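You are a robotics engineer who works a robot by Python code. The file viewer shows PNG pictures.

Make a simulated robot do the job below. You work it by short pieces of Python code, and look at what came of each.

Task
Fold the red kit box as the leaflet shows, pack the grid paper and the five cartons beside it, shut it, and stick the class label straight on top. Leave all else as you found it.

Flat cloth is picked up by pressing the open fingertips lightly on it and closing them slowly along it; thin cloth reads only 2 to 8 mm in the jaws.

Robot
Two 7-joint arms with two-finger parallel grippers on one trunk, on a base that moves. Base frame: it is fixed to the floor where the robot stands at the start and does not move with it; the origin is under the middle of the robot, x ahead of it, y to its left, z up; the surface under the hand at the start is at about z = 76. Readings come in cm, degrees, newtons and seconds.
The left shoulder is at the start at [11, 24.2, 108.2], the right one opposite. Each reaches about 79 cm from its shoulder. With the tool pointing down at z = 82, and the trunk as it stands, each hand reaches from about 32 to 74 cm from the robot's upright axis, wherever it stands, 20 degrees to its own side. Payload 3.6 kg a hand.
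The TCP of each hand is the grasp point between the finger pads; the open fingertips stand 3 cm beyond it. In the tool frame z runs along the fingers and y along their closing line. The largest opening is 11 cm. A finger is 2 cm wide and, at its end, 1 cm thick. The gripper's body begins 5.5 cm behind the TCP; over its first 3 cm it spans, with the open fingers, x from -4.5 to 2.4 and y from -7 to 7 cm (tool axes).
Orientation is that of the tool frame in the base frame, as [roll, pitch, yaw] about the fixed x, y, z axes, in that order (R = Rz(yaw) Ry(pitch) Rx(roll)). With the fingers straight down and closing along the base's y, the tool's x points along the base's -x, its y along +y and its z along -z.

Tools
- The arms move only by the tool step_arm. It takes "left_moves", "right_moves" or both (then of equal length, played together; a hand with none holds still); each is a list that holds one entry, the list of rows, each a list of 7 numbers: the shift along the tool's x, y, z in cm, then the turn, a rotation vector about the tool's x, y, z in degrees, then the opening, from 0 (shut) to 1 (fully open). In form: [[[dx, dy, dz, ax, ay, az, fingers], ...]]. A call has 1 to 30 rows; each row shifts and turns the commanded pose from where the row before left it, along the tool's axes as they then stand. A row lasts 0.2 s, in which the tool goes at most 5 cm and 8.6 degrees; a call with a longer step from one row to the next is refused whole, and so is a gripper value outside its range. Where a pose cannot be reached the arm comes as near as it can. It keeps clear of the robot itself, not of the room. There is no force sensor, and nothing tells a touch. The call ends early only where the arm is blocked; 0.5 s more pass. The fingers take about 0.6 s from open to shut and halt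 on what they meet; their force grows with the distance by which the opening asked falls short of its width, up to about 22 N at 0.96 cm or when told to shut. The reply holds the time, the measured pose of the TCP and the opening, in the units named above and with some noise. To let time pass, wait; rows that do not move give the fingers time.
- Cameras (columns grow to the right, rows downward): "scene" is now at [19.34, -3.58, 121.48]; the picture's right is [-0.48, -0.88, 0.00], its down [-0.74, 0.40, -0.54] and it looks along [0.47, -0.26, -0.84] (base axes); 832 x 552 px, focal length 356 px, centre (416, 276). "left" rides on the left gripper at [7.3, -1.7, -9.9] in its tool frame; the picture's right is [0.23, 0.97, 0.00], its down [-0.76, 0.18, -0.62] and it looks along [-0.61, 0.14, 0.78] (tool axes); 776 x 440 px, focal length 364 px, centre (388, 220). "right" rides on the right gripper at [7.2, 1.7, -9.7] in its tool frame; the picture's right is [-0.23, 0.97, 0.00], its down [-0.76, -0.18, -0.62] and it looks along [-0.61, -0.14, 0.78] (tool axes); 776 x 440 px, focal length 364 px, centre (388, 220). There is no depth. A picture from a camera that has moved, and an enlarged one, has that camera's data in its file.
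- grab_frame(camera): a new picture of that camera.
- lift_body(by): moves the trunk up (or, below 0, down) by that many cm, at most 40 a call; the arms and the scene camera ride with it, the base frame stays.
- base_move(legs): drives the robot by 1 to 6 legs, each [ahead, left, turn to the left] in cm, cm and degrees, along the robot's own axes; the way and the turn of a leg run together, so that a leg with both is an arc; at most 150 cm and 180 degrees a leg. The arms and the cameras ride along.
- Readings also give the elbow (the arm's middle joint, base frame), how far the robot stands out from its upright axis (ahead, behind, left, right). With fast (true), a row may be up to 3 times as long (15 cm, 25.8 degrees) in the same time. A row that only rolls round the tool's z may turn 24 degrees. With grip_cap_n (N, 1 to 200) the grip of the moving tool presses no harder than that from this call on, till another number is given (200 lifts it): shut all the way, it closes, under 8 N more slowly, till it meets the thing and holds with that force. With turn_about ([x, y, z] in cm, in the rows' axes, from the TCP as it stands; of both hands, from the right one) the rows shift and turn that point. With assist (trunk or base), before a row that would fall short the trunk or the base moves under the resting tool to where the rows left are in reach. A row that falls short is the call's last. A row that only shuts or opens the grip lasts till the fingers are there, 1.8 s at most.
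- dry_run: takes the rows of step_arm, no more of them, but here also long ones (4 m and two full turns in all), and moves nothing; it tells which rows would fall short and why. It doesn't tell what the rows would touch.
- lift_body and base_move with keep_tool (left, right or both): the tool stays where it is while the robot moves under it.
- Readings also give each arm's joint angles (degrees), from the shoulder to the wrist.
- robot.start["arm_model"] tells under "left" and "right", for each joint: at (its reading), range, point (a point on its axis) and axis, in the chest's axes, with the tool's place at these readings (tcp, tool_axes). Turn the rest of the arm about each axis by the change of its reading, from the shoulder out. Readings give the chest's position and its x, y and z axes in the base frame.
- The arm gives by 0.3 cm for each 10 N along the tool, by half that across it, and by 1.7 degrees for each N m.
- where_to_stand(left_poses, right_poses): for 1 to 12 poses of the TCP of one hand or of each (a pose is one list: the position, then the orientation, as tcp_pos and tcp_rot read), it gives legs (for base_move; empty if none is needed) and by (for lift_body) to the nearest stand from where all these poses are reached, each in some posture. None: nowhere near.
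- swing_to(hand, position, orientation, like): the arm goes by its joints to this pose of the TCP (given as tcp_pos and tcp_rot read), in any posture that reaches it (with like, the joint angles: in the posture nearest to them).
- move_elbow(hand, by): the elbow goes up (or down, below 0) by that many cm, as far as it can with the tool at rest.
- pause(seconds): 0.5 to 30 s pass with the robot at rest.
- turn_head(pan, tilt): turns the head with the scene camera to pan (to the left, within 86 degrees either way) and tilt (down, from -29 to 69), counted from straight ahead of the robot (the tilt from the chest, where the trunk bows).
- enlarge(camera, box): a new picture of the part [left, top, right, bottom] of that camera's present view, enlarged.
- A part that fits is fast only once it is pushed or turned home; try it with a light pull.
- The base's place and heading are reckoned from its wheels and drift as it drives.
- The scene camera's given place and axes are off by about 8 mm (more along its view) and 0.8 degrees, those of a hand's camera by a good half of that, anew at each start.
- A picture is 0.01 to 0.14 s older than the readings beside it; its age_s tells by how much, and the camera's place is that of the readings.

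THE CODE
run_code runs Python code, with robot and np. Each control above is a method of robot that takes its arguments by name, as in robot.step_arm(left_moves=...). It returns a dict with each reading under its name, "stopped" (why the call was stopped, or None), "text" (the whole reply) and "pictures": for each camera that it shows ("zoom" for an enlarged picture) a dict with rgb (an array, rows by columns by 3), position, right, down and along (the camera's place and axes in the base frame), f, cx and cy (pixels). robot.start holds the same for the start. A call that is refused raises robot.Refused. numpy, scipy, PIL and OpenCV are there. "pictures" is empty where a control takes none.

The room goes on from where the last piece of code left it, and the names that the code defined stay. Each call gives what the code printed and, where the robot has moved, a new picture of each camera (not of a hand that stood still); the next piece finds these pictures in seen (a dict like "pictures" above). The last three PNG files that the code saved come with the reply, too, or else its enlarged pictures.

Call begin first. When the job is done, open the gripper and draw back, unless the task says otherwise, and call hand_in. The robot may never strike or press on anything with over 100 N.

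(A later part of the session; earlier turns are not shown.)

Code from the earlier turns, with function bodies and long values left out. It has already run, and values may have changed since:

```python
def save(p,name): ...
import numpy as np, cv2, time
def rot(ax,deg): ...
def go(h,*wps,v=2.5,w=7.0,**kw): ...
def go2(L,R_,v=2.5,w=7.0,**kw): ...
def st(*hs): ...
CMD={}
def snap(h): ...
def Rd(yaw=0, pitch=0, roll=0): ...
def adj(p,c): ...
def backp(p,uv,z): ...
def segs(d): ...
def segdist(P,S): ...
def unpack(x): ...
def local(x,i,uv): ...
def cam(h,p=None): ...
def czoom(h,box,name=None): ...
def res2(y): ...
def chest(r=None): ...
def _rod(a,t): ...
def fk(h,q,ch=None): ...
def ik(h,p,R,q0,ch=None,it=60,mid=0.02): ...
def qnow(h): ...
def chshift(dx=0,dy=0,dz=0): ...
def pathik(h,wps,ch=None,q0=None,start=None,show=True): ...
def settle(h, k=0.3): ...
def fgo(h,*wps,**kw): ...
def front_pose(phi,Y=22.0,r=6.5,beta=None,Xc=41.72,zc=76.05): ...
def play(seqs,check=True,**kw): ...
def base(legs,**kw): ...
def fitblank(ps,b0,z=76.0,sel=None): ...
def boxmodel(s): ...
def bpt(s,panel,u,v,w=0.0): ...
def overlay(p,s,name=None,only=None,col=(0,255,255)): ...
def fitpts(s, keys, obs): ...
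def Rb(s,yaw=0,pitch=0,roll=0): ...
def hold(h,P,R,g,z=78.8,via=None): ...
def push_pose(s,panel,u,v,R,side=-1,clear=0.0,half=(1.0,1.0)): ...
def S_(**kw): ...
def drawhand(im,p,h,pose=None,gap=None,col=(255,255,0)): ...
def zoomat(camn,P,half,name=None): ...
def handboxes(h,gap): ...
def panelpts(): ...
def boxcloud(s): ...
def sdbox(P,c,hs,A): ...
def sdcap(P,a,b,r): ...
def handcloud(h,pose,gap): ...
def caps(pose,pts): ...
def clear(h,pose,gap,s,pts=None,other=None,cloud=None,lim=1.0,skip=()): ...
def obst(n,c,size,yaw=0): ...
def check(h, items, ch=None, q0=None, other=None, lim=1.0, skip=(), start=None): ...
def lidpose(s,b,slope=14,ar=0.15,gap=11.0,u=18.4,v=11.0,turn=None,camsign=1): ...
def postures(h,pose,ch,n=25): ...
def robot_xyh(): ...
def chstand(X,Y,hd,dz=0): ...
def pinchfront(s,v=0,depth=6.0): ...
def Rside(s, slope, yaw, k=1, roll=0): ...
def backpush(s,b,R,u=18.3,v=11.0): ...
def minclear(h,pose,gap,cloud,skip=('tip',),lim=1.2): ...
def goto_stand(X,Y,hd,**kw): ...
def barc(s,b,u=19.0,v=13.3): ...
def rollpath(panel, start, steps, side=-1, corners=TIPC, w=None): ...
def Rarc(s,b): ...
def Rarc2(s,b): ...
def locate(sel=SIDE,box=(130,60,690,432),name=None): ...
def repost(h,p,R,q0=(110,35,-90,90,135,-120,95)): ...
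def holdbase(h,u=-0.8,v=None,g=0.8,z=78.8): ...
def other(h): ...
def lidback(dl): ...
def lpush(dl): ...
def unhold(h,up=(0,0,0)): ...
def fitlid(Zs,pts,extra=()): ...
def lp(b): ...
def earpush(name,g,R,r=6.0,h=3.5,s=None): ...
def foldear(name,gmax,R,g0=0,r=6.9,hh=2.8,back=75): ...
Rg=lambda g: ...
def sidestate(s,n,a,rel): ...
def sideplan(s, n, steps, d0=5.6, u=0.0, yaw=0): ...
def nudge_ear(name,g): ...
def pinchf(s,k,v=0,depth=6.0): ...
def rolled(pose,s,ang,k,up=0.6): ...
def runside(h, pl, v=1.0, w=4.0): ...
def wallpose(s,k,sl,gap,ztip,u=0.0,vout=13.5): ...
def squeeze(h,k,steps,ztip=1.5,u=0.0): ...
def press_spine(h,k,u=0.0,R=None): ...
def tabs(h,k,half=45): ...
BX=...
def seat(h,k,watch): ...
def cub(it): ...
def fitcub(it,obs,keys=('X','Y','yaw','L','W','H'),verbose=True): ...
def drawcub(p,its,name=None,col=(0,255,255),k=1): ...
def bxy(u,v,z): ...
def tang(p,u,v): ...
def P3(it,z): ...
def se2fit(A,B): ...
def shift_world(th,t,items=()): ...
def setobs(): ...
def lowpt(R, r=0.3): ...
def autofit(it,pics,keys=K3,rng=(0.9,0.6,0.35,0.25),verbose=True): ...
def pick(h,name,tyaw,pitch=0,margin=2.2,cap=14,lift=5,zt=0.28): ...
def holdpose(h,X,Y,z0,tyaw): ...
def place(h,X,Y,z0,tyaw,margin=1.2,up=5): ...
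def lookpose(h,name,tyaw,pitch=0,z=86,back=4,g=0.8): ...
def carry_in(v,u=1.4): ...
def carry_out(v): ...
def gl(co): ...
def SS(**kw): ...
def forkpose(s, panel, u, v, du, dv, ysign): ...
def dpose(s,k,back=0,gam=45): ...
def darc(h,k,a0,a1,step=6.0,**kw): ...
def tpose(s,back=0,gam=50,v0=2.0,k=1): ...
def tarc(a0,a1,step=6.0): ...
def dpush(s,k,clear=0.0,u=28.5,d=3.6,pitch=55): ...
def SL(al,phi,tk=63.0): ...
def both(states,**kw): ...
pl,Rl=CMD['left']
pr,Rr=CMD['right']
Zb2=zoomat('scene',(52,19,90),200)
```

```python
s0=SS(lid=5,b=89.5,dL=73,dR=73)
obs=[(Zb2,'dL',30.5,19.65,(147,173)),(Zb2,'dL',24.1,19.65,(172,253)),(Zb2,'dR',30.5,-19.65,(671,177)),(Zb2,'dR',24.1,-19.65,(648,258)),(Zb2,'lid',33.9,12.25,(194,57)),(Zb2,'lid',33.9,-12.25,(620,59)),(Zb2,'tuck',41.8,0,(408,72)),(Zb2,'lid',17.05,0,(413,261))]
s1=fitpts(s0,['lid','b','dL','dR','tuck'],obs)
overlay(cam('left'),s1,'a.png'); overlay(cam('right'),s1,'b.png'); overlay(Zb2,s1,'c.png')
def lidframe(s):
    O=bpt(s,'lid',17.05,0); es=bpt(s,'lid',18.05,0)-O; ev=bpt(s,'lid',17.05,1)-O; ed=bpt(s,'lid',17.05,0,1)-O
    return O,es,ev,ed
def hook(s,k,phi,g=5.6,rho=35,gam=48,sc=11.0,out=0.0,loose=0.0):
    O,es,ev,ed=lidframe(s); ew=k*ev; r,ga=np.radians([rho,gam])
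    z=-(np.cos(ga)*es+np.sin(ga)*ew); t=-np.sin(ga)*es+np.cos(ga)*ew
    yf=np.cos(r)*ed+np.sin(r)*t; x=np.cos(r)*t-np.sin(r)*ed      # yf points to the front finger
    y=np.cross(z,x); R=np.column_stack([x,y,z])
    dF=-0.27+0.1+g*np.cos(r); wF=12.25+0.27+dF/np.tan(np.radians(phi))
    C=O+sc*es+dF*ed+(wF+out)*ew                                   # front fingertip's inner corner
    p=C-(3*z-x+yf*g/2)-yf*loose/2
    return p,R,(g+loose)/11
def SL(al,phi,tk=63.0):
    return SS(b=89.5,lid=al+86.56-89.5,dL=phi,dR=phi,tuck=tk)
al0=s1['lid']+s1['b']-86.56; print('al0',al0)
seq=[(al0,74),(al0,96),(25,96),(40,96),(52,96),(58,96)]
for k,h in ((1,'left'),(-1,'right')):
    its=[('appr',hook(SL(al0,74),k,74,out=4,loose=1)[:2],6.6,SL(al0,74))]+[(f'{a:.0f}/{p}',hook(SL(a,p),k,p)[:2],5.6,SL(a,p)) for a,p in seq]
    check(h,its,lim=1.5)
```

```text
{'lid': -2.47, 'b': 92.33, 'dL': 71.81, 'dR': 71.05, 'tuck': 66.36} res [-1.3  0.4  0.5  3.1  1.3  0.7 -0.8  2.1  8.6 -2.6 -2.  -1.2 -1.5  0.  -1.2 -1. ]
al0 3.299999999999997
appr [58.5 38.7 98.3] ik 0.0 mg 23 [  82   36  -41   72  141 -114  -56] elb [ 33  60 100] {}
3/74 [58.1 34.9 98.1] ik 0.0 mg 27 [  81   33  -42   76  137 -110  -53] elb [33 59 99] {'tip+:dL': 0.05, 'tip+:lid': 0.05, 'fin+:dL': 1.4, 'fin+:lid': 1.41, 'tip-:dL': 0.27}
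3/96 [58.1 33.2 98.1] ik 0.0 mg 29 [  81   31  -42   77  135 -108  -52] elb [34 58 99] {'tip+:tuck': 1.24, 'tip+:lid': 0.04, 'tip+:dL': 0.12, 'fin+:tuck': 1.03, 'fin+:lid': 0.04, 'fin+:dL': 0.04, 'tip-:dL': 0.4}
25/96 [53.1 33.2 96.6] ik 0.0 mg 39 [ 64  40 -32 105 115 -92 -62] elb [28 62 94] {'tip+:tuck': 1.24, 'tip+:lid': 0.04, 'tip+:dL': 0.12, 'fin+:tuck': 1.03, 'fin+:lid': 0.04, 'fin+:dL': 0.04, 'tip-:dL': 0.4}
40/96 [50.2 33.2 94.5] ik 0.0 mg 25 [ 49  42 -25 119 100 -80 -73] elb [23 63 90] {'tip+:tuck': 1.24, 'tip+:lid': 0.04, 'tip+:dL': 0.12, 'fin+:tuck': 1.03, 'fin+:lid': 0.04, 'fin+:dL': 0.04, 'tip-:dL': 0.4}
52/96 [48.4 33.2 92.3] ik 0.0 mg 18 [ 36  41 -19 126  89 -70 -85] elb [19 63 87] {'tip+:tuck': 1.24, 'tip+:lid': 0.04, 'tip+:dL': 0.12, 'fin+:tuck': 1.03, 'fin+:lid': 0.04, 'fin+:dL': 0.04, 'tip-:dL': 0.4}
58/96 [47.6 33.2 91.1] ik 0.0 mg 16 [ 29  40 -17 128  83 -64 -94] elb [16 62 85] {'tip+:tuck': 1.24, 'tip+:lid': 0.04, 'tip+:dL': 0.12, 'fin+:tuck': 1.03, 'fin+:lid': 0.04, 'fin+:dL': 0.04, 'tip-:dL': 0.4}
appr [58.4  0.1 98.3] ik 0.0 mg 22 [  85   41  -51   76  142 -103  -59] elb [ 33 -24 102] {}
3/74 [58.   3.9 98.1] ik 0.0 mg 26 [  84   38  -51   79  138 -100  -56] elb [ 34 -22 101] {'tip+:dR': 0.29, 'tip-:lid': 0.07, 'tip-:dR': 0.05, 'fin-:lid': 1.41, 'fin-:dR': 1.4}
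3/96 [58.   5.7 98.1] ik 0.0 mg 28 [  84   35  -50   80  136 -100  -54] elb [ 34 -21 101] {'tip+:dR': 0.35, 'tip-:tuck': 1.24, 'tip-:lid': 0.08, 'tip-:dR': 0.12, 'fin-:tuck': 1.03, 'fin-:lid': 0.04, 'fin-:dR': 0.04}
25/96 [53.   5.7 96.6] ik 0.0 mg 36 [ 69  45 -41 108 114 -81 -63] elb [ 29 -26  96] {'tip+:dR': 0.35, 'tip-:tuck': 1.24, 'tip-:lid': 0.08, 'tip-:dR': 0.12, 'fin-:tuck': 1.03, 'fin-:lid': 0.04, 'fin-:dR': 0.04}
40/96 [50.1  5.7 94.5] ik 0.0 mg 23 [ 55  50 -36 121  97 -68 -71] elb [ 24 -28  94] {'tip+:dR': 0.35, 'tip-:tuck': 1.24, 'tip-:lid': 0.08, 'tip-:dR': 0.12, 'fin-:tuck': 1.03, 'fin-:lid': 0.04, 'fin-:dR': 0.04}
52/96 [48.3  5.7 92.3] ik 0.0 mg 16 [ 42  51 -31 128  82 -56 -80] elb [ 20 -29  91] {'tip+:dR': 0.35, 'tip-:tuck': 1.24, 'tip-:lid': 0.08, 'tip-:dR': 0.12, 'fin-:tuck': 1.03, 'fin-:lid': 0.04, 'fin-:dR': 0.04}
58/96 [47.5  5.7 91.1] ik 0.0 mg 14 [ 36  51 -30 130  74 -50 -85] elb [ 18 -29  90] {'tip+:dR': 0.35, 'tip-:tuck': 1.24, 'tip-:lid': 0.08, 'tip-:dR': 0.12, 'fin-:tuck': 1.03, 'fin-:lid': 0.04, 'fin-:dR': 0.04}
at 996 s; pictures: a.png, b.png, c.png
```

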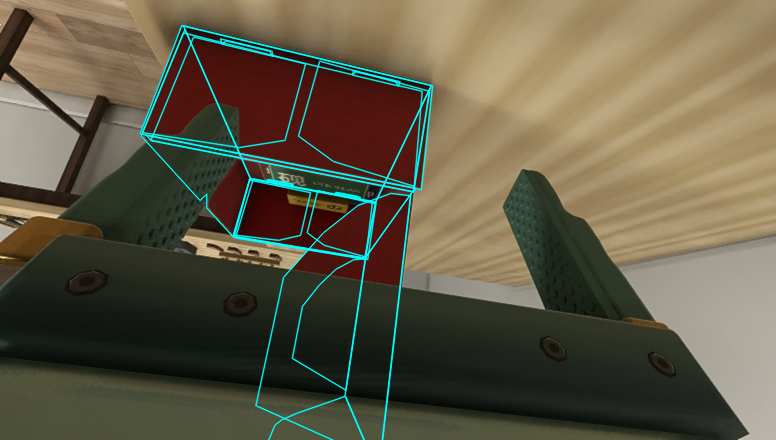

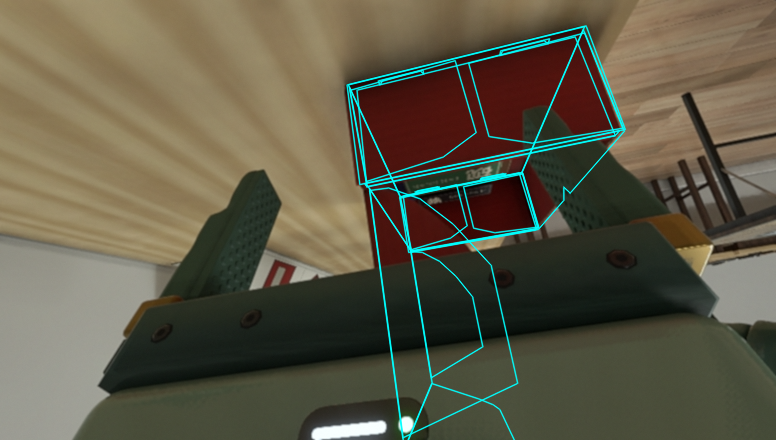

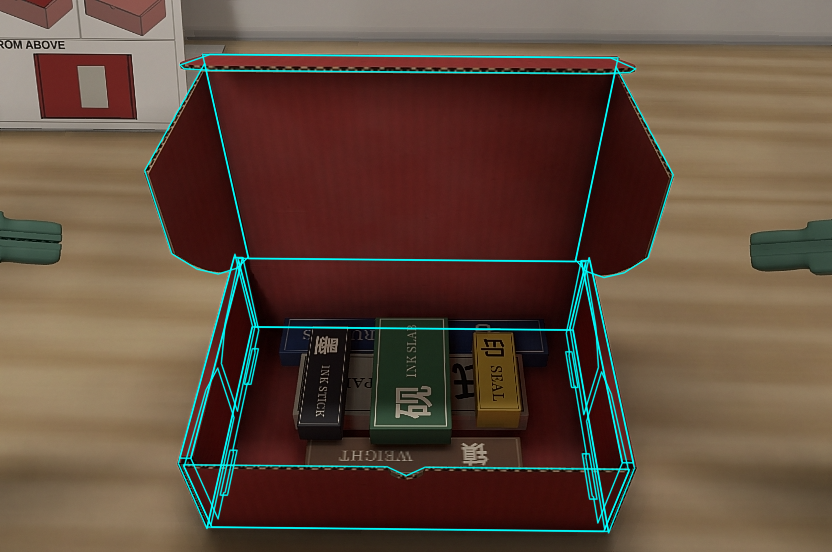

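```python
def SL(al,phi,tk=65.0):
    return SS(b=90.3,lid=al+86.56-90.3,dL=phi,dR=phi,tuck=tk)
al0=4.0
def hk(al,phi,**kw): return [hook(SL(al,phi),k,phi,**kw) for k in (1,-1)]
def both2(lst,**kw): go2([x[0] for x in lst],[x[1] for x in lst],**kw)
a=hk(al0,72,out=7,loose=1.2)
fgo('left',a[0]); fgo('right',a[1])
both2([hk(al0,72,out=3,loose=1.2),hk(al0,72,out=0.6,loose=1.2)],v=1.0); st('left','right')
Zb2=zoomat('scene',(54,19,94),220); overlay(Zb2,SL(al0,72),'a.png');
```

```text
left tcp [58.45 35.66 98.3 ] z [ 0.01 -0.74 -0.67] y [ 0.81 -0.39  0.44] gap 6.77 err [ 0.17  0.21 -0.02] [-0.06 -0.19  0.02] q [81.0, 33.6, -41.4, 75.4, 136.9, -110.0, -54.3] elb [33.23 58.92 99.76]
right tcp [58.04  3.18 98.27] z [ 0.01  0.74 -0.67] y [-0.81 -0.38 -0.44] gap 6.76 err [-0.12 -0.21 -0.05] [-0.13 -0.28  0.04] q [91.9, 42.3, -64.4, 79.5, 143.0, -90.7, -63.8] elb [ 32.99 -24.07 104.08]
at 1001 s; pictures: scene, right, left, a.png
```

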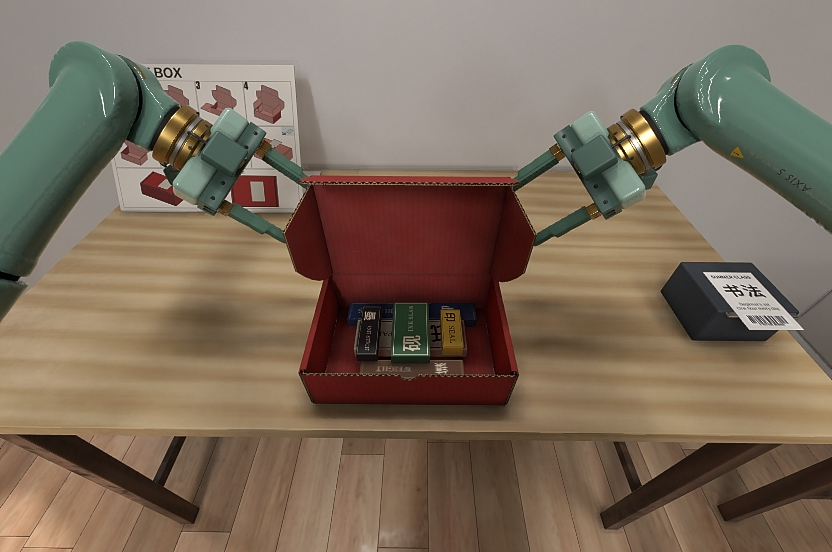

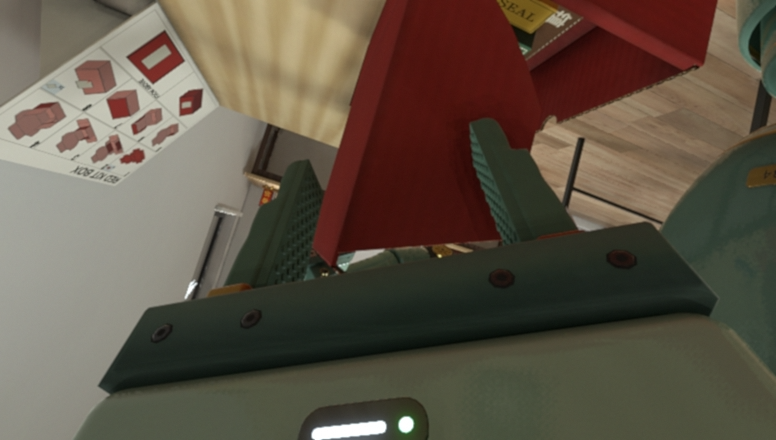

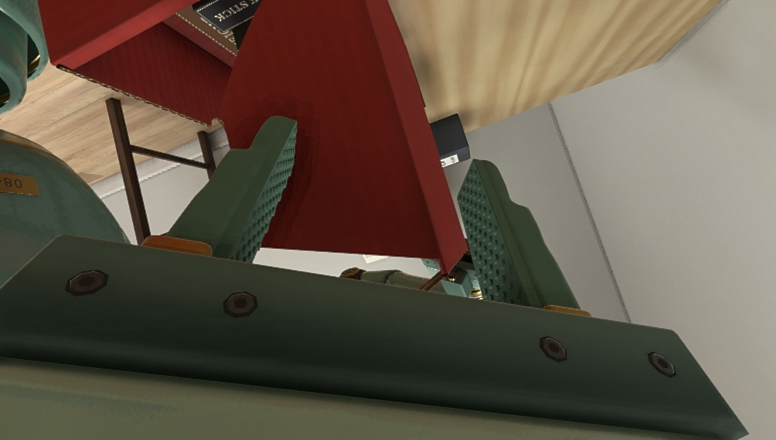

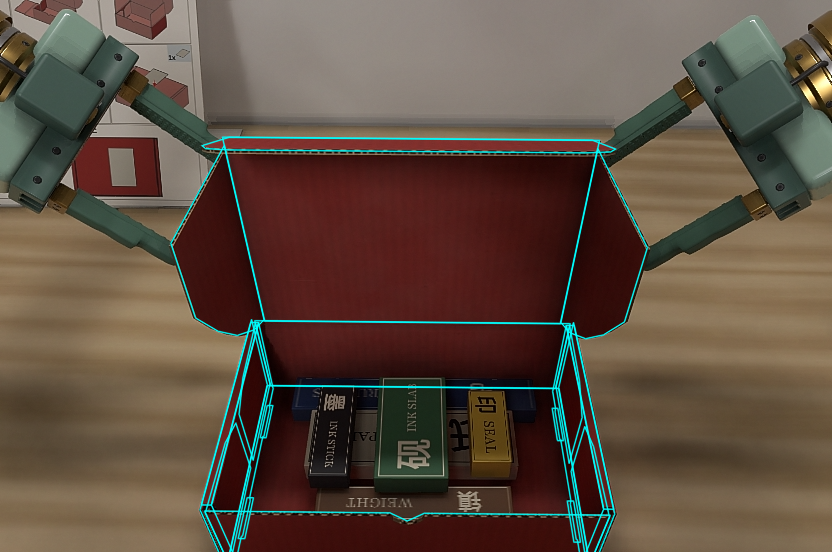

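```python
both2([hk(al0,72,out=0,loose=1.2),hk(al0,85,loose=1.2),hk(al0,100,loose=1.2)],v=0.4)
both2([hk(al0,100,loose=0.6),hk(al0,100,loose=0.0)],v=0.2); st('left','right')
Zb2=zoomat('scene',(54,19,92),200); overlay(Zb2,SL(al0,95),'a.png')
both2([hk(a,100) for a in np.arange(6,25,3)],v=0.5,w=2); st('left','right')
Zb2=zoomat('scene',(52,19,90),200); overlay(Zb2,SL(24,95),'b.png'); save(Zb2,'c.png')
```

```text
left tcp [57.99 32.85 98.03] z [ 0.   -0.74 -0.67] y [ 0.81 -0.39  0.43] gap 5.57 err [ 0.21 -0.02 -0.03] [ 0.11 -0.02 -0.26] q [80.5, 31.6, -42.1, 77.9, 134.1, -107.4, -52.5] elb [33.6  57.69 99.31]
right tcp [57.73  5.86 98.01] z [ 0.01  0.74 -0.67] y [-0.82 -0.38 -0.43] gap 5.66 err [ 0.04 -0.12 -0.05] [-0.24 -0.04 -0.08] q [91.8, 40.1, -64.7, 81.6, 139.9, -88.0, -61.2] elb [ 33.65 -23.48 104.2 ]
left tcp [53.31 32.84 96.72] z [ 0.23 -0.74 -0.63] y [ 0.62 -0.39  0.68] gap 5.58 err [ 0.07 -0.04  0.05] [ 0.38 -0.   -0.05] q [65.0, 38.9, -32.7, 104.4, 115.7, -92.7, -60.5] elb [28.43 61.47 94.02]
right tcp [53.3   5.89 96.66] z [ 0.24  0.74 -0.63] y [-0.62 -0.38 -0.69] gap 5.71 err [ 0.15 -0.1  -0.01] [ 0.02  0.07 -0.16] q [82.7, 51.8, -61.1, 107.0, 117.9, -66.7, -67.8] elb [ 28.96 -28.17 101.91]
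at 1008 s; pictures: scene, right, left, a.png, b.png, c.png
```

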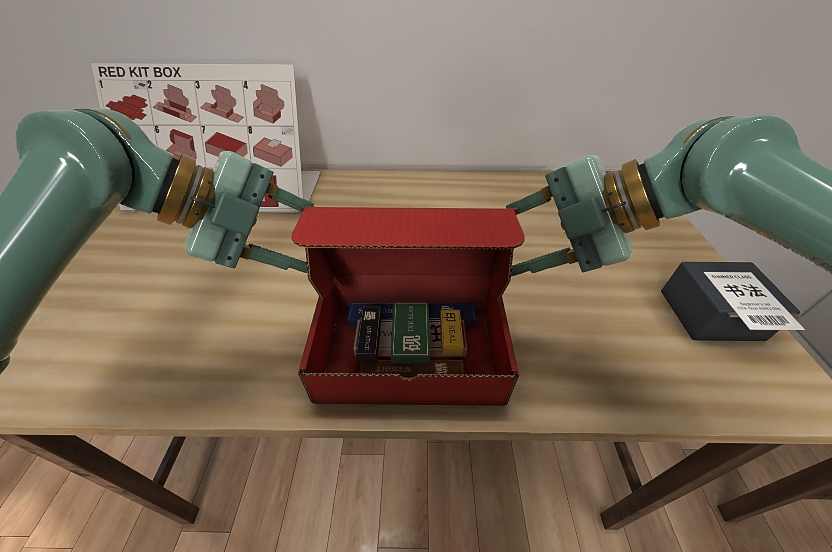

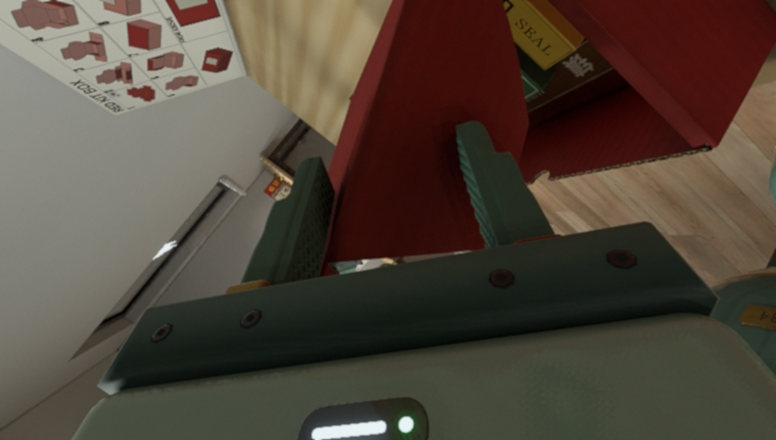

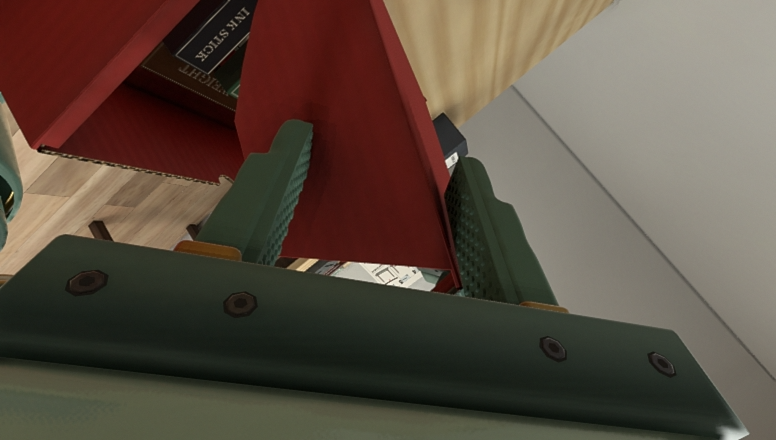

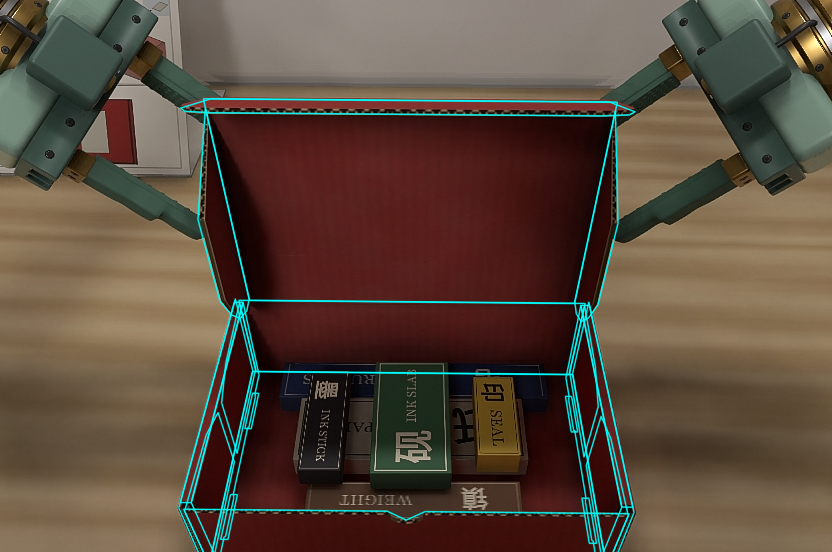

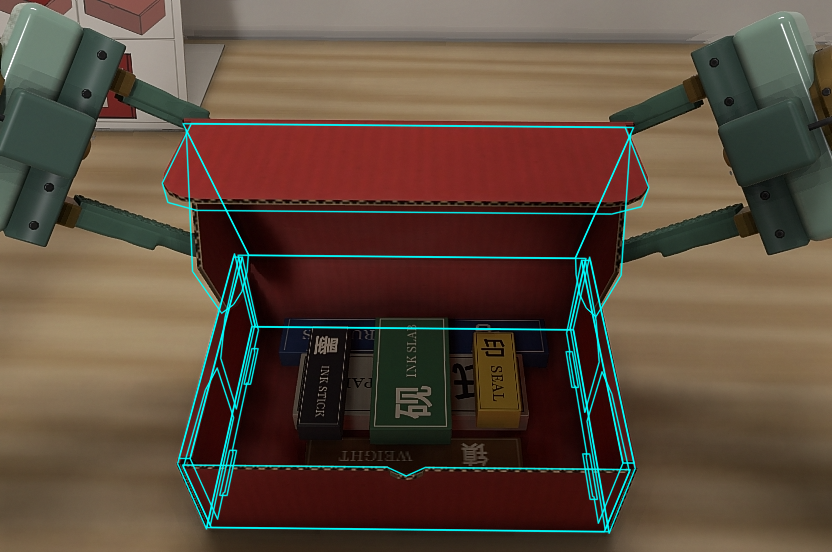

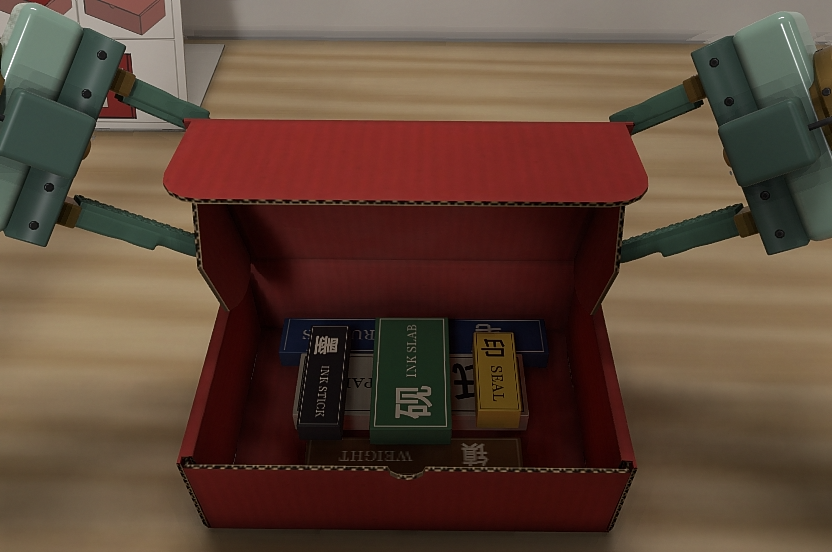

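```python
both2([hk(a,100) for a in np.arange(27,40,3)],v=0.4,w=1.5); st('left','right')
Zb2=zoomat('scene',(52,19,88),200); overlay(Zb2,SL(39,96),'a.png')
Z1=zoomat('scene',bxy(4,12,85),60,'b.png'); Z2=zoomat('scene',bxy(4,-12,85),60,'c.png')
```

```text
left tcp [50.45 32.91 94.66] z [ 0.39 -0.74 -0.55] y [ 0.42 -0.39  0.82] gap 5.58 err [0.15 0.01 0.02] [0.4  0.15 0.19] q [50.4, 41.4, -25.1, 118.7, 100.9, -82.0, -70.5] elb [23.76 63.01 90.35]
right tcp [50.29  5.84 94.73] z [ 0.39  0.74 -0.55] y [-0.42 -0.38 -0.82] gap 5.7 err [ 0.09 -0.16  0.09] [-0.24  0.04 -0.12] q [73.1, 58.5, -58.5, 121.1, 97.2, -52.3, -71.2] elb [ 25.33 -30.94  99.81]
at 1010 s; pictures: scene, right, left, a.png, b.png, c.png
```

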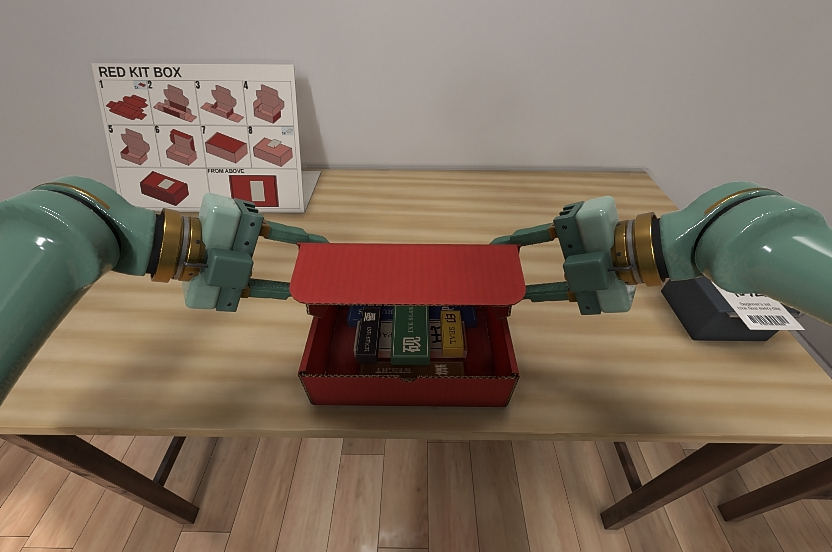

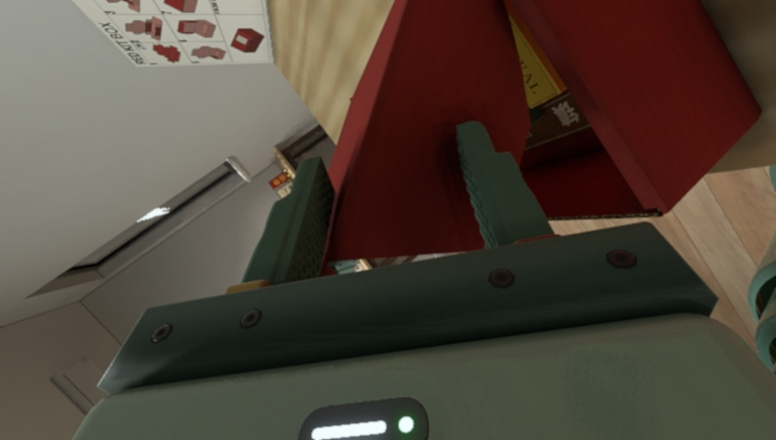

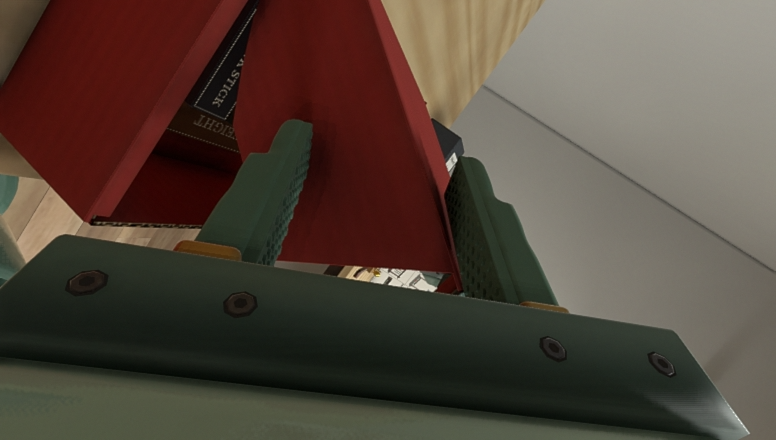

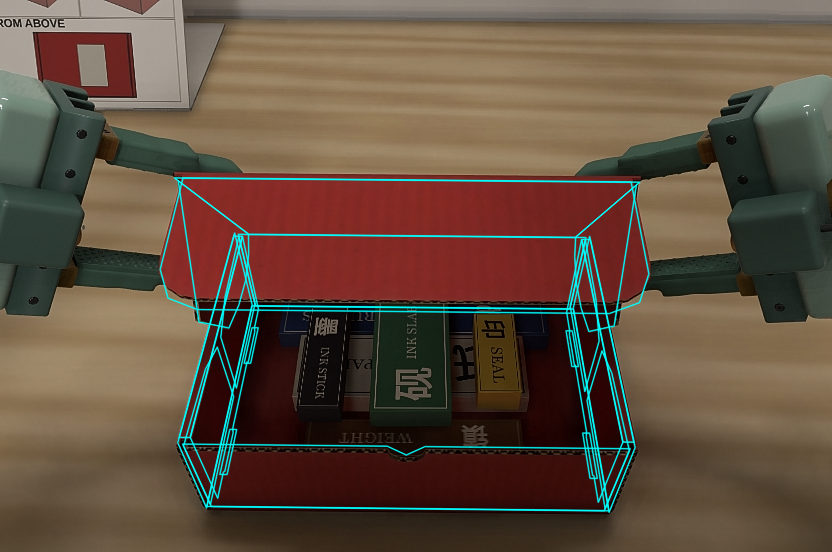

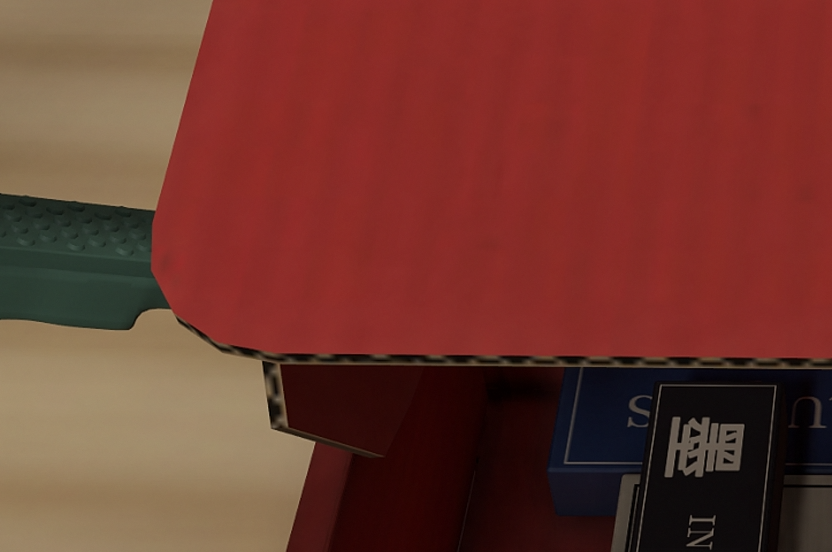

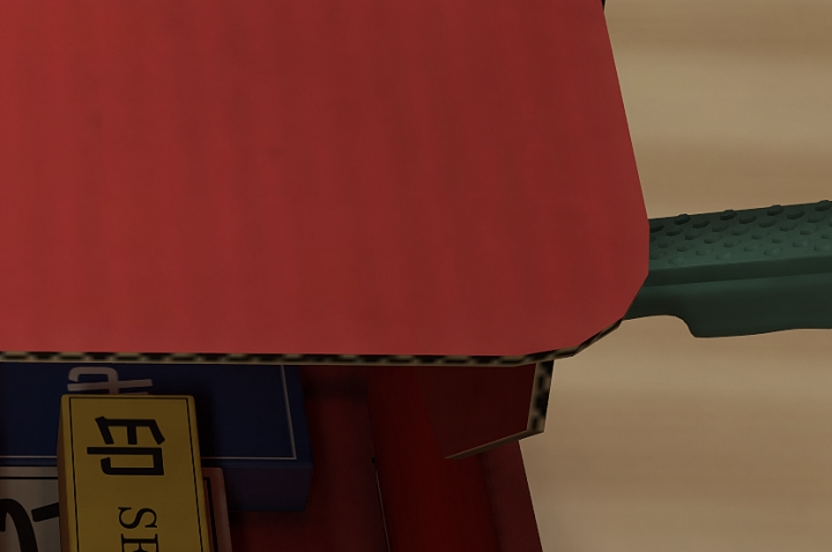

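```python
BX['X']-=0.2
both2([hk(a,100-(a-39)*0.15) for a in np.arange(41,56,2)],v=0.4,w=1.5); st('left','right')
Zb2=zoomat('scene',(50,19,86),200); overlay(Zb2,SL(55,94),'a.png'); save(Zb2,'b.png')
```

```text
left tcp [47.78 33.24 91.79] z [ 0.52 -0.74 -0.42] y [ 0.18 -0.39  0.91] gap 5.63 err [0.13 0.14 0.07] [0.15 0.05 0.18] q [31.2, 39.4, -16.0, 128.0, 86.0, -69.3, -89.0] elb [17.1  62.24 85.86]
right tcp [47.6   5.77 91.8 ] z [ 0.53  0.74 -0.42] y [-0.18 -0.38 -0.91] gap 5.62 err [ 0.04 -0.06  0.08] [ 0.05  0.16 -0.17] q [58.3, 63.0, -55.9, 130.2, 68.1, -36.0, -73.0] elb [ 21.06 -32.13  97.74]
at 1014 s; pictures: scene, right, left, a.png, b.png
```

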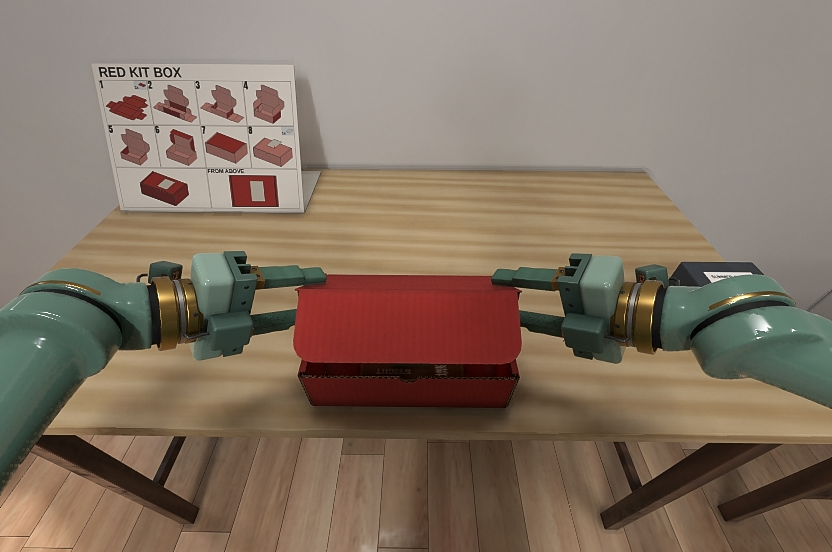

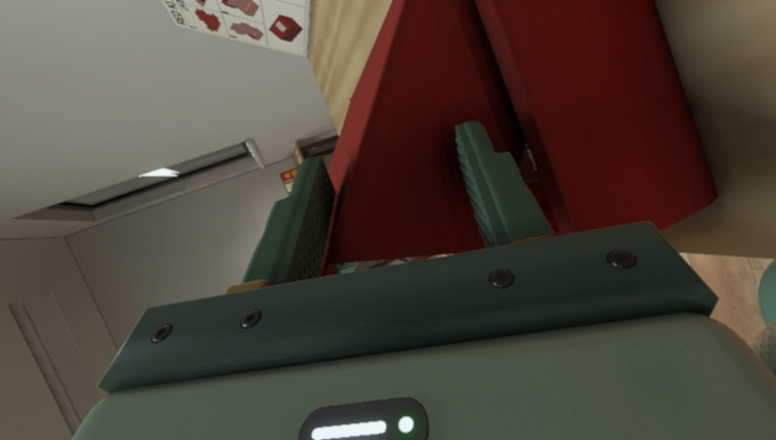

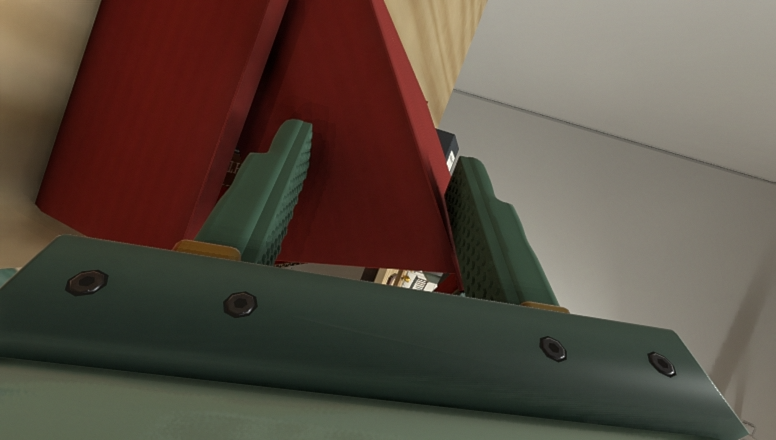

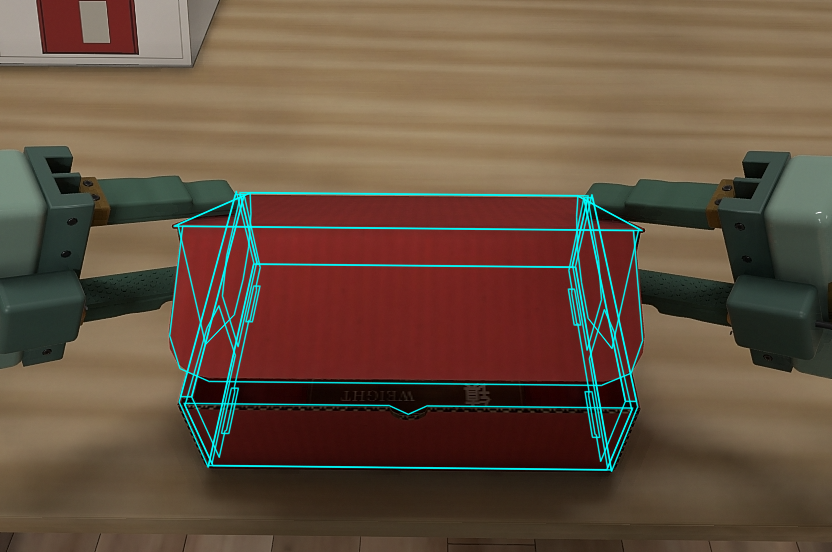

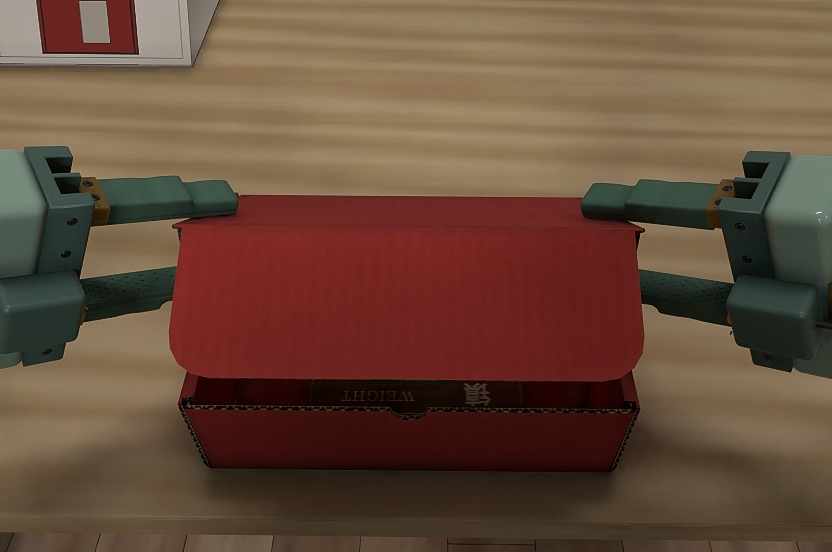

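```python
def SC(a,tk=63.0,phi=91.0):   # a: lid's true angle from the vertical
    return SS(b=90.3,lid=a-0.3,dL=phi,dR=phi,tuck=tk)
RT_=Rb(BX,90,22); RP_=Rb(BX,-30,55)
def top(a,clear=0.0,v=-5.0,u=30.0): return push_pose(SC(a),'lid',u,v,RT_,-1,clear)
def tuk(a,tk,x,clear=0.0,v=2.0): return push_pose(SC(a,tk),'tuck',33.9+x,v,RP_,-1,clear)
check('right',[('up',top(51.56,4),0,SC(51.56))]+[(str(a),top(a),0,SC(a)) for a in (51.56,60,70,80,90)],lim=1.5,other=other('right'))
check('left',[('up',tuk(51.56,63,5.5,3),0,SC(51.56))]+[(f'{a}/{t}',tuk(a,t,x),0,SC(a,t)) for a,t,x in ((51.56,63,5.5),(52,85,5.5),(56,108,5.5),(60,108,5.3),(68,107,3.3))],lim=1.5)
a=hook(SL(55,97),-1,97.6,out=1.0,loose=0.8); b_=hook(SL(55,97),-1,97.6,out=5.0,loose=1.2)
go('right',a,v=0.4); go('right',b_,v=1.0)
fgo('right',(b_[0]+[0,-2,7],b_[1],0.0),(top(51.56,4)[0]+[0,-6,2],RT_,0.0),(*top(51.56,1.5),0.0),v=1.5); st('right')
Zb2=zoomat('scene',(50,19,86),200); overlay(Zb2,SC(51.56),'a.png'); overlay(cam('right'),SC(51.56),'b.png');
```

```text
up [52.2 13.3 99.3] ik 0.0 mg 32 [ 103   28  -73   91  132 -105    8] elb [ 37 -17 109] {}
51.56 [49.7 13.3 96.1] ik 0.0 mg 37 [ 100   31  -74   99  127 -101   10] elb [ 37 -19 107] {'tip+:lid': 0.04, 'tip-:lid': 0.63}
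60 [48.5 13.3 94.6] ik 0.0 mg 40 [ 98  32 -74 103 124 -99  11] elb [ 36 -19 106] {'tip+:lid': 0.02, 'tip-:lid': 0.51}
70 [47.3 13.3 92.5] ik 0.0 mg 38 [ 95  33 -75 106 121 -96  12] elb [ 36 -20 105] {'tip+:lid': 0.06, 'tip-:lid': 0.35}
80 [46.6 13.3 90.2] ik 0.0 mg 36 [ 92  34 -76 108 117 -94  12] elb [ 35 -20 103] {'tip+:lid': 0.06, 'tip-:lid': 0.19}
90 [46.2 13.3 87.8] ik 0.0 mg 35 [ 89  34 -77 109 113 -92  10] elb [ 35 -20 102] {'tip+:lid': 0.02, 'tip-:lid': 0.02}
up [37.3 22.7 97.9] ik 8.0 mg 1 [  26  -20  -34  143   57 -160   60] elb [16 31 81] {}
51.56/63 [38.5 22.7 95.2] ik 6.1 mg 1 [  33    0  -39  143   57 -142   69] elb [20 41 80] {'tip+:tuck': 0.23, 'tip-:tuck': 0.32}
52/85 [39.6 22.7 93. ] ik 4.0 mg 1 [  37   11  -44  143   52 -128   71] elb [21 47 81] {'tip+:tuck': 0.23, 'tip-:tuck': 0.46}
56/108 [40.8 22.7 90.6] ik 0.9 mg 1 [  38   18  -47  143   46 -115   69] elb [22 51 81] {'tip+:tuck': 0.1, 'tip-:tuck': 0.52}
60/108 [40.5 22.7 89.6] ik 0.9 mg 1 [  38   20  -49  143   44 -112   70] elb [21 52 82] {'tip+:tuck': 0.18, 'tip-:tuck': 0.59}
68/107 [40.1 22.7 89.3] ik 1.2 mg 1 [  38   21  -51  143   43 -111   71] elb [21 52 82] {'tip+:tuck': 0.0, 'tip-:tuck': 0.51}
right tcp [50.86 13.19 97.37] z [ 0.    0.38 -0.93] y [-1.    0.01  0.  ] gap 0.01 err [ 0.15 -0.1   0.04] [ 0.07 -0.   -0.07] q [105.6, 30.8, -79.5, 96.3, 130.1, -96.5, 6.2] elb [ 36.82 -18.84 109.45]
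at 1021 s; pictures: scene, right, a.png, b.png
```

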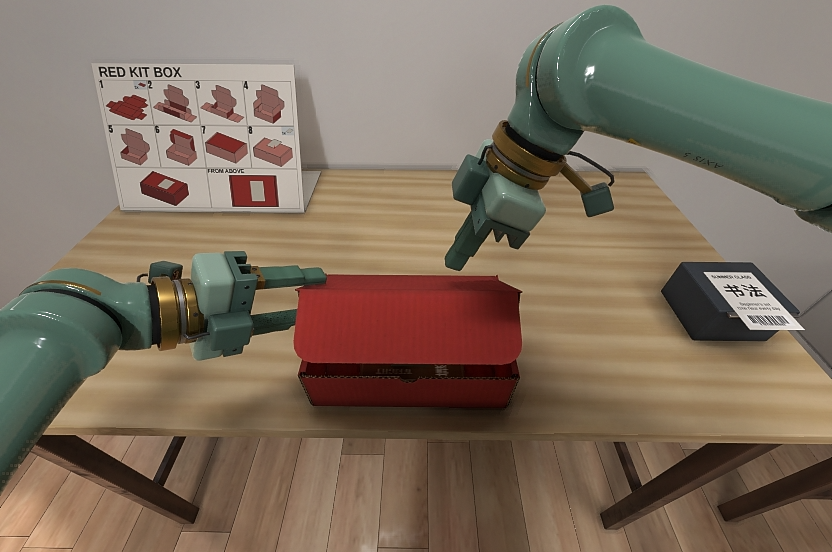

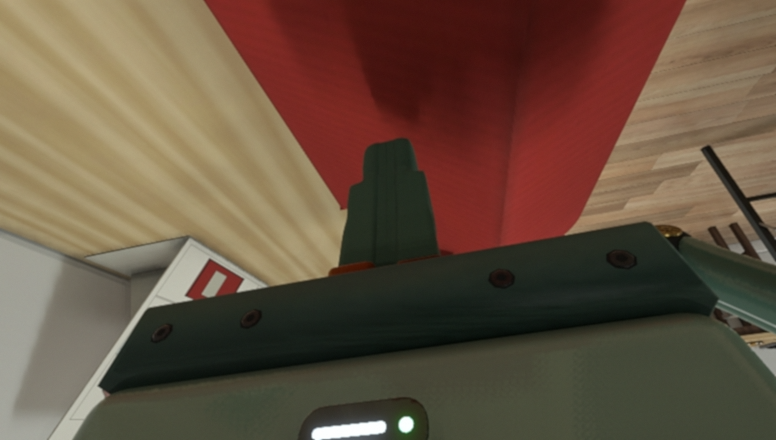

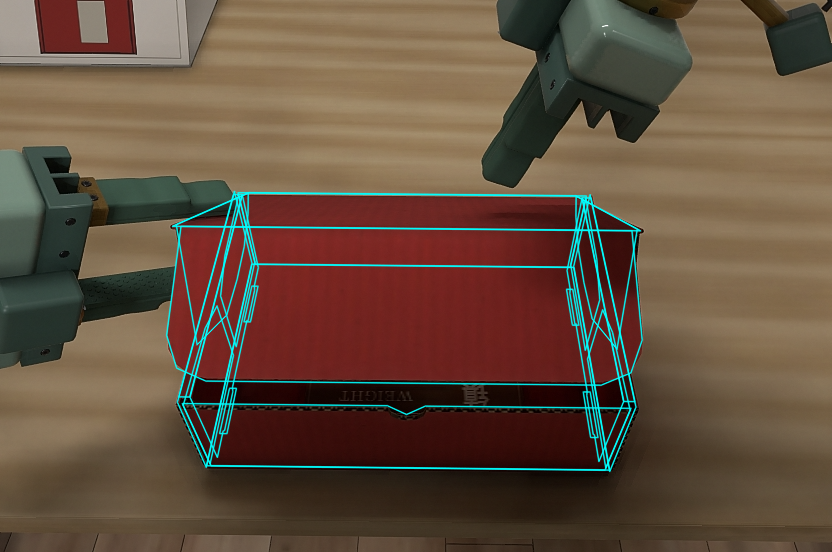

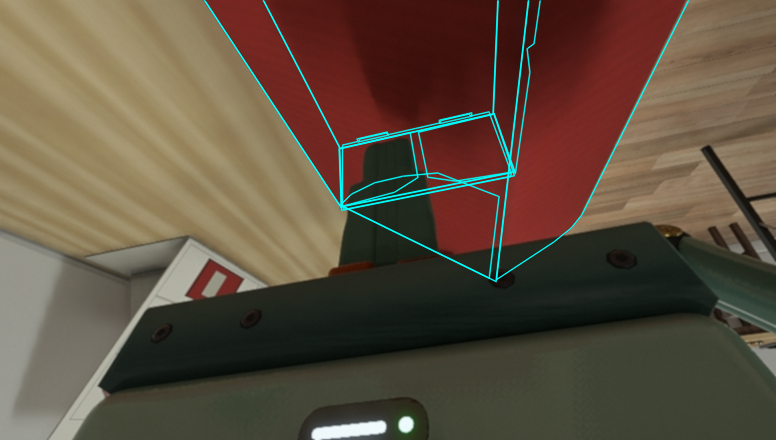

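```python
import io, contextlib
sts=((51.56,63,5.5),(52,85,5.5),(56,108,5.5),(68,107,3.3))
for yw,pt,ro,v in [(-45,45,0,3),(-45,45,30,3),(-45,45,-30,3),(-50,55,45,3),(-50,55,-45,3),(-30,35,0,3),(-20,30,0,3),(-60,60,60,4),(-60,60,-60,4)]:
    R_=Rb(BX,yw,pt); R_=R_@rot([0,0,1],ro)
    print('==',yw,pt,ro,R_[:,0].round(2))
    check('left',[(f'{a}/{t}',push_pose(SC(a,t),'tuck',33.9+x,v,R_,-1,0),0,SC(a,t)) for a,t,x in sts],lim=1.2,q0=(90,35,-70,110,100,-100,60))
```

```text
== -45 45 0 [-0.5   0.5  -0.71]
51.56/63 [39.2 24.  95.6] ik 1.5 mg 1 [ 88  41 -72 143  79 -92  83] elb [ 32  62 102] {'tip+:tuck': 0.0, 'tip-:tuck': 0.33}
52/85 [40.1 24.  93.5] ik 0.0 mg 1 [ 84  42 -74 143  74 -90  79] elb [ 31  62 101] {'tip+:tuck': 0.07, 'tip-:tuck': 0.53}
56/108 [41.2 24.  91. ] ik 0.0 mg 4 [ 80  42 -74 140  69 -86  75] elb [31 62 99] {'tip+:tuck': 0.1, 'tip-:tuck': 0.69}
68/107 [40.6 24.  89.7] ik 0.0 mg 3 [ 77  42 -75 141  65 -86  75] elb [30 62 98] {'tip+:tuck': 0.1, 'tip-:tuck': 0.72}
== -45 45 30 [-0.08  0.79 -0.61]
51.56/63 [39.2 24.  95.4] ik 1.4 mg 1 [ 88  41 -73 143  79 -92  52] elb [ 32  62 102] {'tip+:tuck': 0.04, 'tip-:tuck': 0.11}
52/85 [40.1 24.  93.6] ik 0.0 mg 1 [ 85  42 -74 143  74 -90  49] elb [ 31  62 101] {'tip+:tuck': 0.22, 'tip-:tuck': 0.56}
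56/108 [41.3 24.  91. ] ik 0.0 mg 4 [ 80  42 -75 140  68 -86  45] elb [31 62 99] {'tip+:tuck': 0.02, 'tip-:tuck': 0.8}
68/107 [40.8 24.  89.7] ik 0.0 mg 4 [ 78  42 -76 140  65 -85  45] elb [30 62 98] {'tip+:tuck': 0.03, 'tip-:tuck': 0.86}
== -45 45 -30 [-0.79  0.08 -0.61]
51.56/63 [39.2 24.  95.6] ik 1.5 mg 1 [ 87  41 -71 143  80 -93 112] elb [ 32  61 102] {'tip+:tuck': 0.18, 'tip-:tuck': 0.56}
52/85 [40.1 24.  93.5] ik 0.0 mg 1 [ 83  41 -72 143  75 -91 109] elb [ 31  62 100] {'tip+:tuck': 0.22, 'tip-:tuck': 0.62}
56/108 [41.1 24.  91.1] ik 0.0 mg 4 [ 78  41 -73 140  69 -88 104] elb [30 62 98] {'tip+:tuck': 0.17, 'tip-:tuck': 0.54}
68/107 [40.6 24.  89.7] ik 0.0 mg 3 [ 75  42 -73 141  66 -87 104] elb [30 62 97] {'tip+:tuck': 0.3, 'tip-:tuck': 0.5}
== -50 55 45 [ 0.28  0.76 -0.58]
51.56/63 [39.  24.4 95.3] ik 4.8 mg 1 [ 74  47 -65 143  65 -80  23] elb [28 64 98] {'tip+:tuck': 0.36, 'tip-:tuck': 0.12}
52/85 [39.9 24.4 93.2] ik 2.3 mg 1 [ 70  47 -66 143  60 -76  19] elb [27 64 96] {'tip+:tuck': 0.18, 'tip-:tuck': 0.36}
56/108 [41.  24.4 90.7] ik 0.0 mg 2 [ 66  47 -67 142  55 -71  15] elb [26 64 95] {'tip+:tuck': 0.27, 'tip-:tuck': 0.77}
68/107 [40.5 24.4 89.3] ik 0.0 mg 2 [ 63  47 -68 142  52 -70  15] elb [26 64 94] {'tip+:tuck': 0.17, 'tip-:tuck': 0.83}
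== -50 55 -45 [-0.8  -0.14 -0.58]
51.56/63 [39.  24.4 95.3] ik 4.7 mg 1 [ 67  44 -58 143  67 -84 111] elb [28 63 95] {'tip+:tuck': 0.12, 'tip-:tuck': 0.69}
52/85 [39.9 24.4 93.2] ik 2.3 mg 1 [ 63  44 -58 143  63 -81 106] elb [26 63 94] {'tip+:tuck': 0.18, 'tip-:tuck': 0.69}
56/108 [41.  24.4 90.7] ik 0.0 mg 2 [ 58  44 -58 142  58 -76 101] elb [25 63 92] {'tip+:tuck': 0.27, 'tip-:tuck': 0.49}
68/107 [40.5 24.4 89.3] ik 0.0 mg 2 [ 55  44 -59 142  55 -75 100] elb [24 63 91] {'tip+:tuck': 0.17, 'tip-:tuck': 0.45}
== -30 35 0 [-0.71  0.41 -0.57]
51.56/63 [39.3 23.3 95.6] ik 0.0 mg 5 [ 100   31  -79  139   95 -109  110] elb [ 36  57 107] {'tip+:tuck': 0.08, 'tip-:tuck': 0.21}
52/85 [40.3 23.3 93.7] ik 0.0 mg 6 [  97   32  -81  138   90 -106  107] elb [ 35  57 105] {'tip+:tuck': 0.15, 'tip-:tuck': 0.39}
56/108 [41.2 23.3 91.4] ik 0.0 mg 8 [  94   32  -83  136   84 -104  104] elb [ 35  57 104] {'tip+:tuck': 0.1, 'tip-:tuck': 0.48}
68/107 [40.5 23.3 90.1] ik 0.0 mg 7 [  92   32  -85  137   81 -104  105] elb [ 35  57 103] {'tip+:tuck': 0.12, 'tip-:tuck': 0.55}
== -20 30 0 [-0.81  0.3  -0.5 ]
51.56/63 [39.5 23.  95.6] ik 0.0 mg 9 [ 110   27  -87  135  102 -109  123] elb [ 37  55 111] {'tip+:tuck': 0.1, 'tip-:tuck': 0.16}
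52/85 [40.3 23.  93.9] ik 0.0 mg 10 [ 108   27  -89  134   98 -107  120] elb [ 37  55 110] {'tip+:tuck': 0.17, 'tip-:tuck': 0.31}
56/108 [41.3 23.  91.5] ik 0.0 mg 12 [ 104   27  -91  132   92 -105  118] elb [ 37  55 108] {'tip+:tuck': 0.09, 'tip-:tuck': 0.34}
68/107 [40.7 23.  90.2] ik 0.0 mg 11 [ 103   27  -92  133   90 -105  120] elb [ 37  55 107] {'tip+:tuck': 0.21, 'tip-:tuck': 0.45}
== -60 60 60 [ 0.63  0.65 -0.43]
51.56/63 [39.2 25.7 95.3] ik 1.9 mg 1 [ 68  55 -60 143  68 -59 -17] elb [24 67 98] {'tip+:tuck': 0.59, 'tip-:tuck': 0.26}
52/85 [40.2 25.7 93. ] ik 0.0 mg 2 [ 64  55 -61 142  65 -55 -21] elb [24 67 96] {'tip+:tuck': 0.27, 'tip-:tuck': 0.12}
56/108 [41.2 25.7 90.5] ik 0.0 mg 6 [ 61  54 -62 138  62 -51 -25] elb [23 67 95] {'tip+:tuck': 0.2, 'tip-:tuck': 0.53}
68/107 [40.7 25.7 89.1] ik 0.0 mg 5 [ 58  54 -62 139  59 -50 -26] elb [22 67 95] {'tip+:tuck': 0.32, 'tip-:tuck': 0.73}
== -60 60 -60 [-0.88 -0.21 -0.43]
51.56/63 [39.3 25.7 95. ] ik 1.6 mg 1 [ 60  52 -51 143  71 -64 100] elb [24 66 95] {'tip+:tuck': 0.13, 'tip-:tuck': 0.82}
52/85 [40.1 25.7 93.1] ik 0.0 mg 2 [ 56  52 -52 142  68 -61  96] elb [23 66 94] {'tip+:tuck': 0.14, 'tip-:tuck': 0.7}
56/108 [41.2 25.7 90.5] ik 0.0 mg 6 [ 53  51 -53 138  65 -57  91] elb [22 66 93] {'tip+:tuck': 0.09, 'tip-:tuck': 0.42}
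68/107 [40.8 25.7 89.1] ik 0.0 mg 6 [ 50  51 -53 138  63 -55  89] elb [21 66 92] {'tip+:tuck': 0.17, 'tip-:tuck': 0.41}
at 1021 s; pictures: none, as the robot has not moved
```

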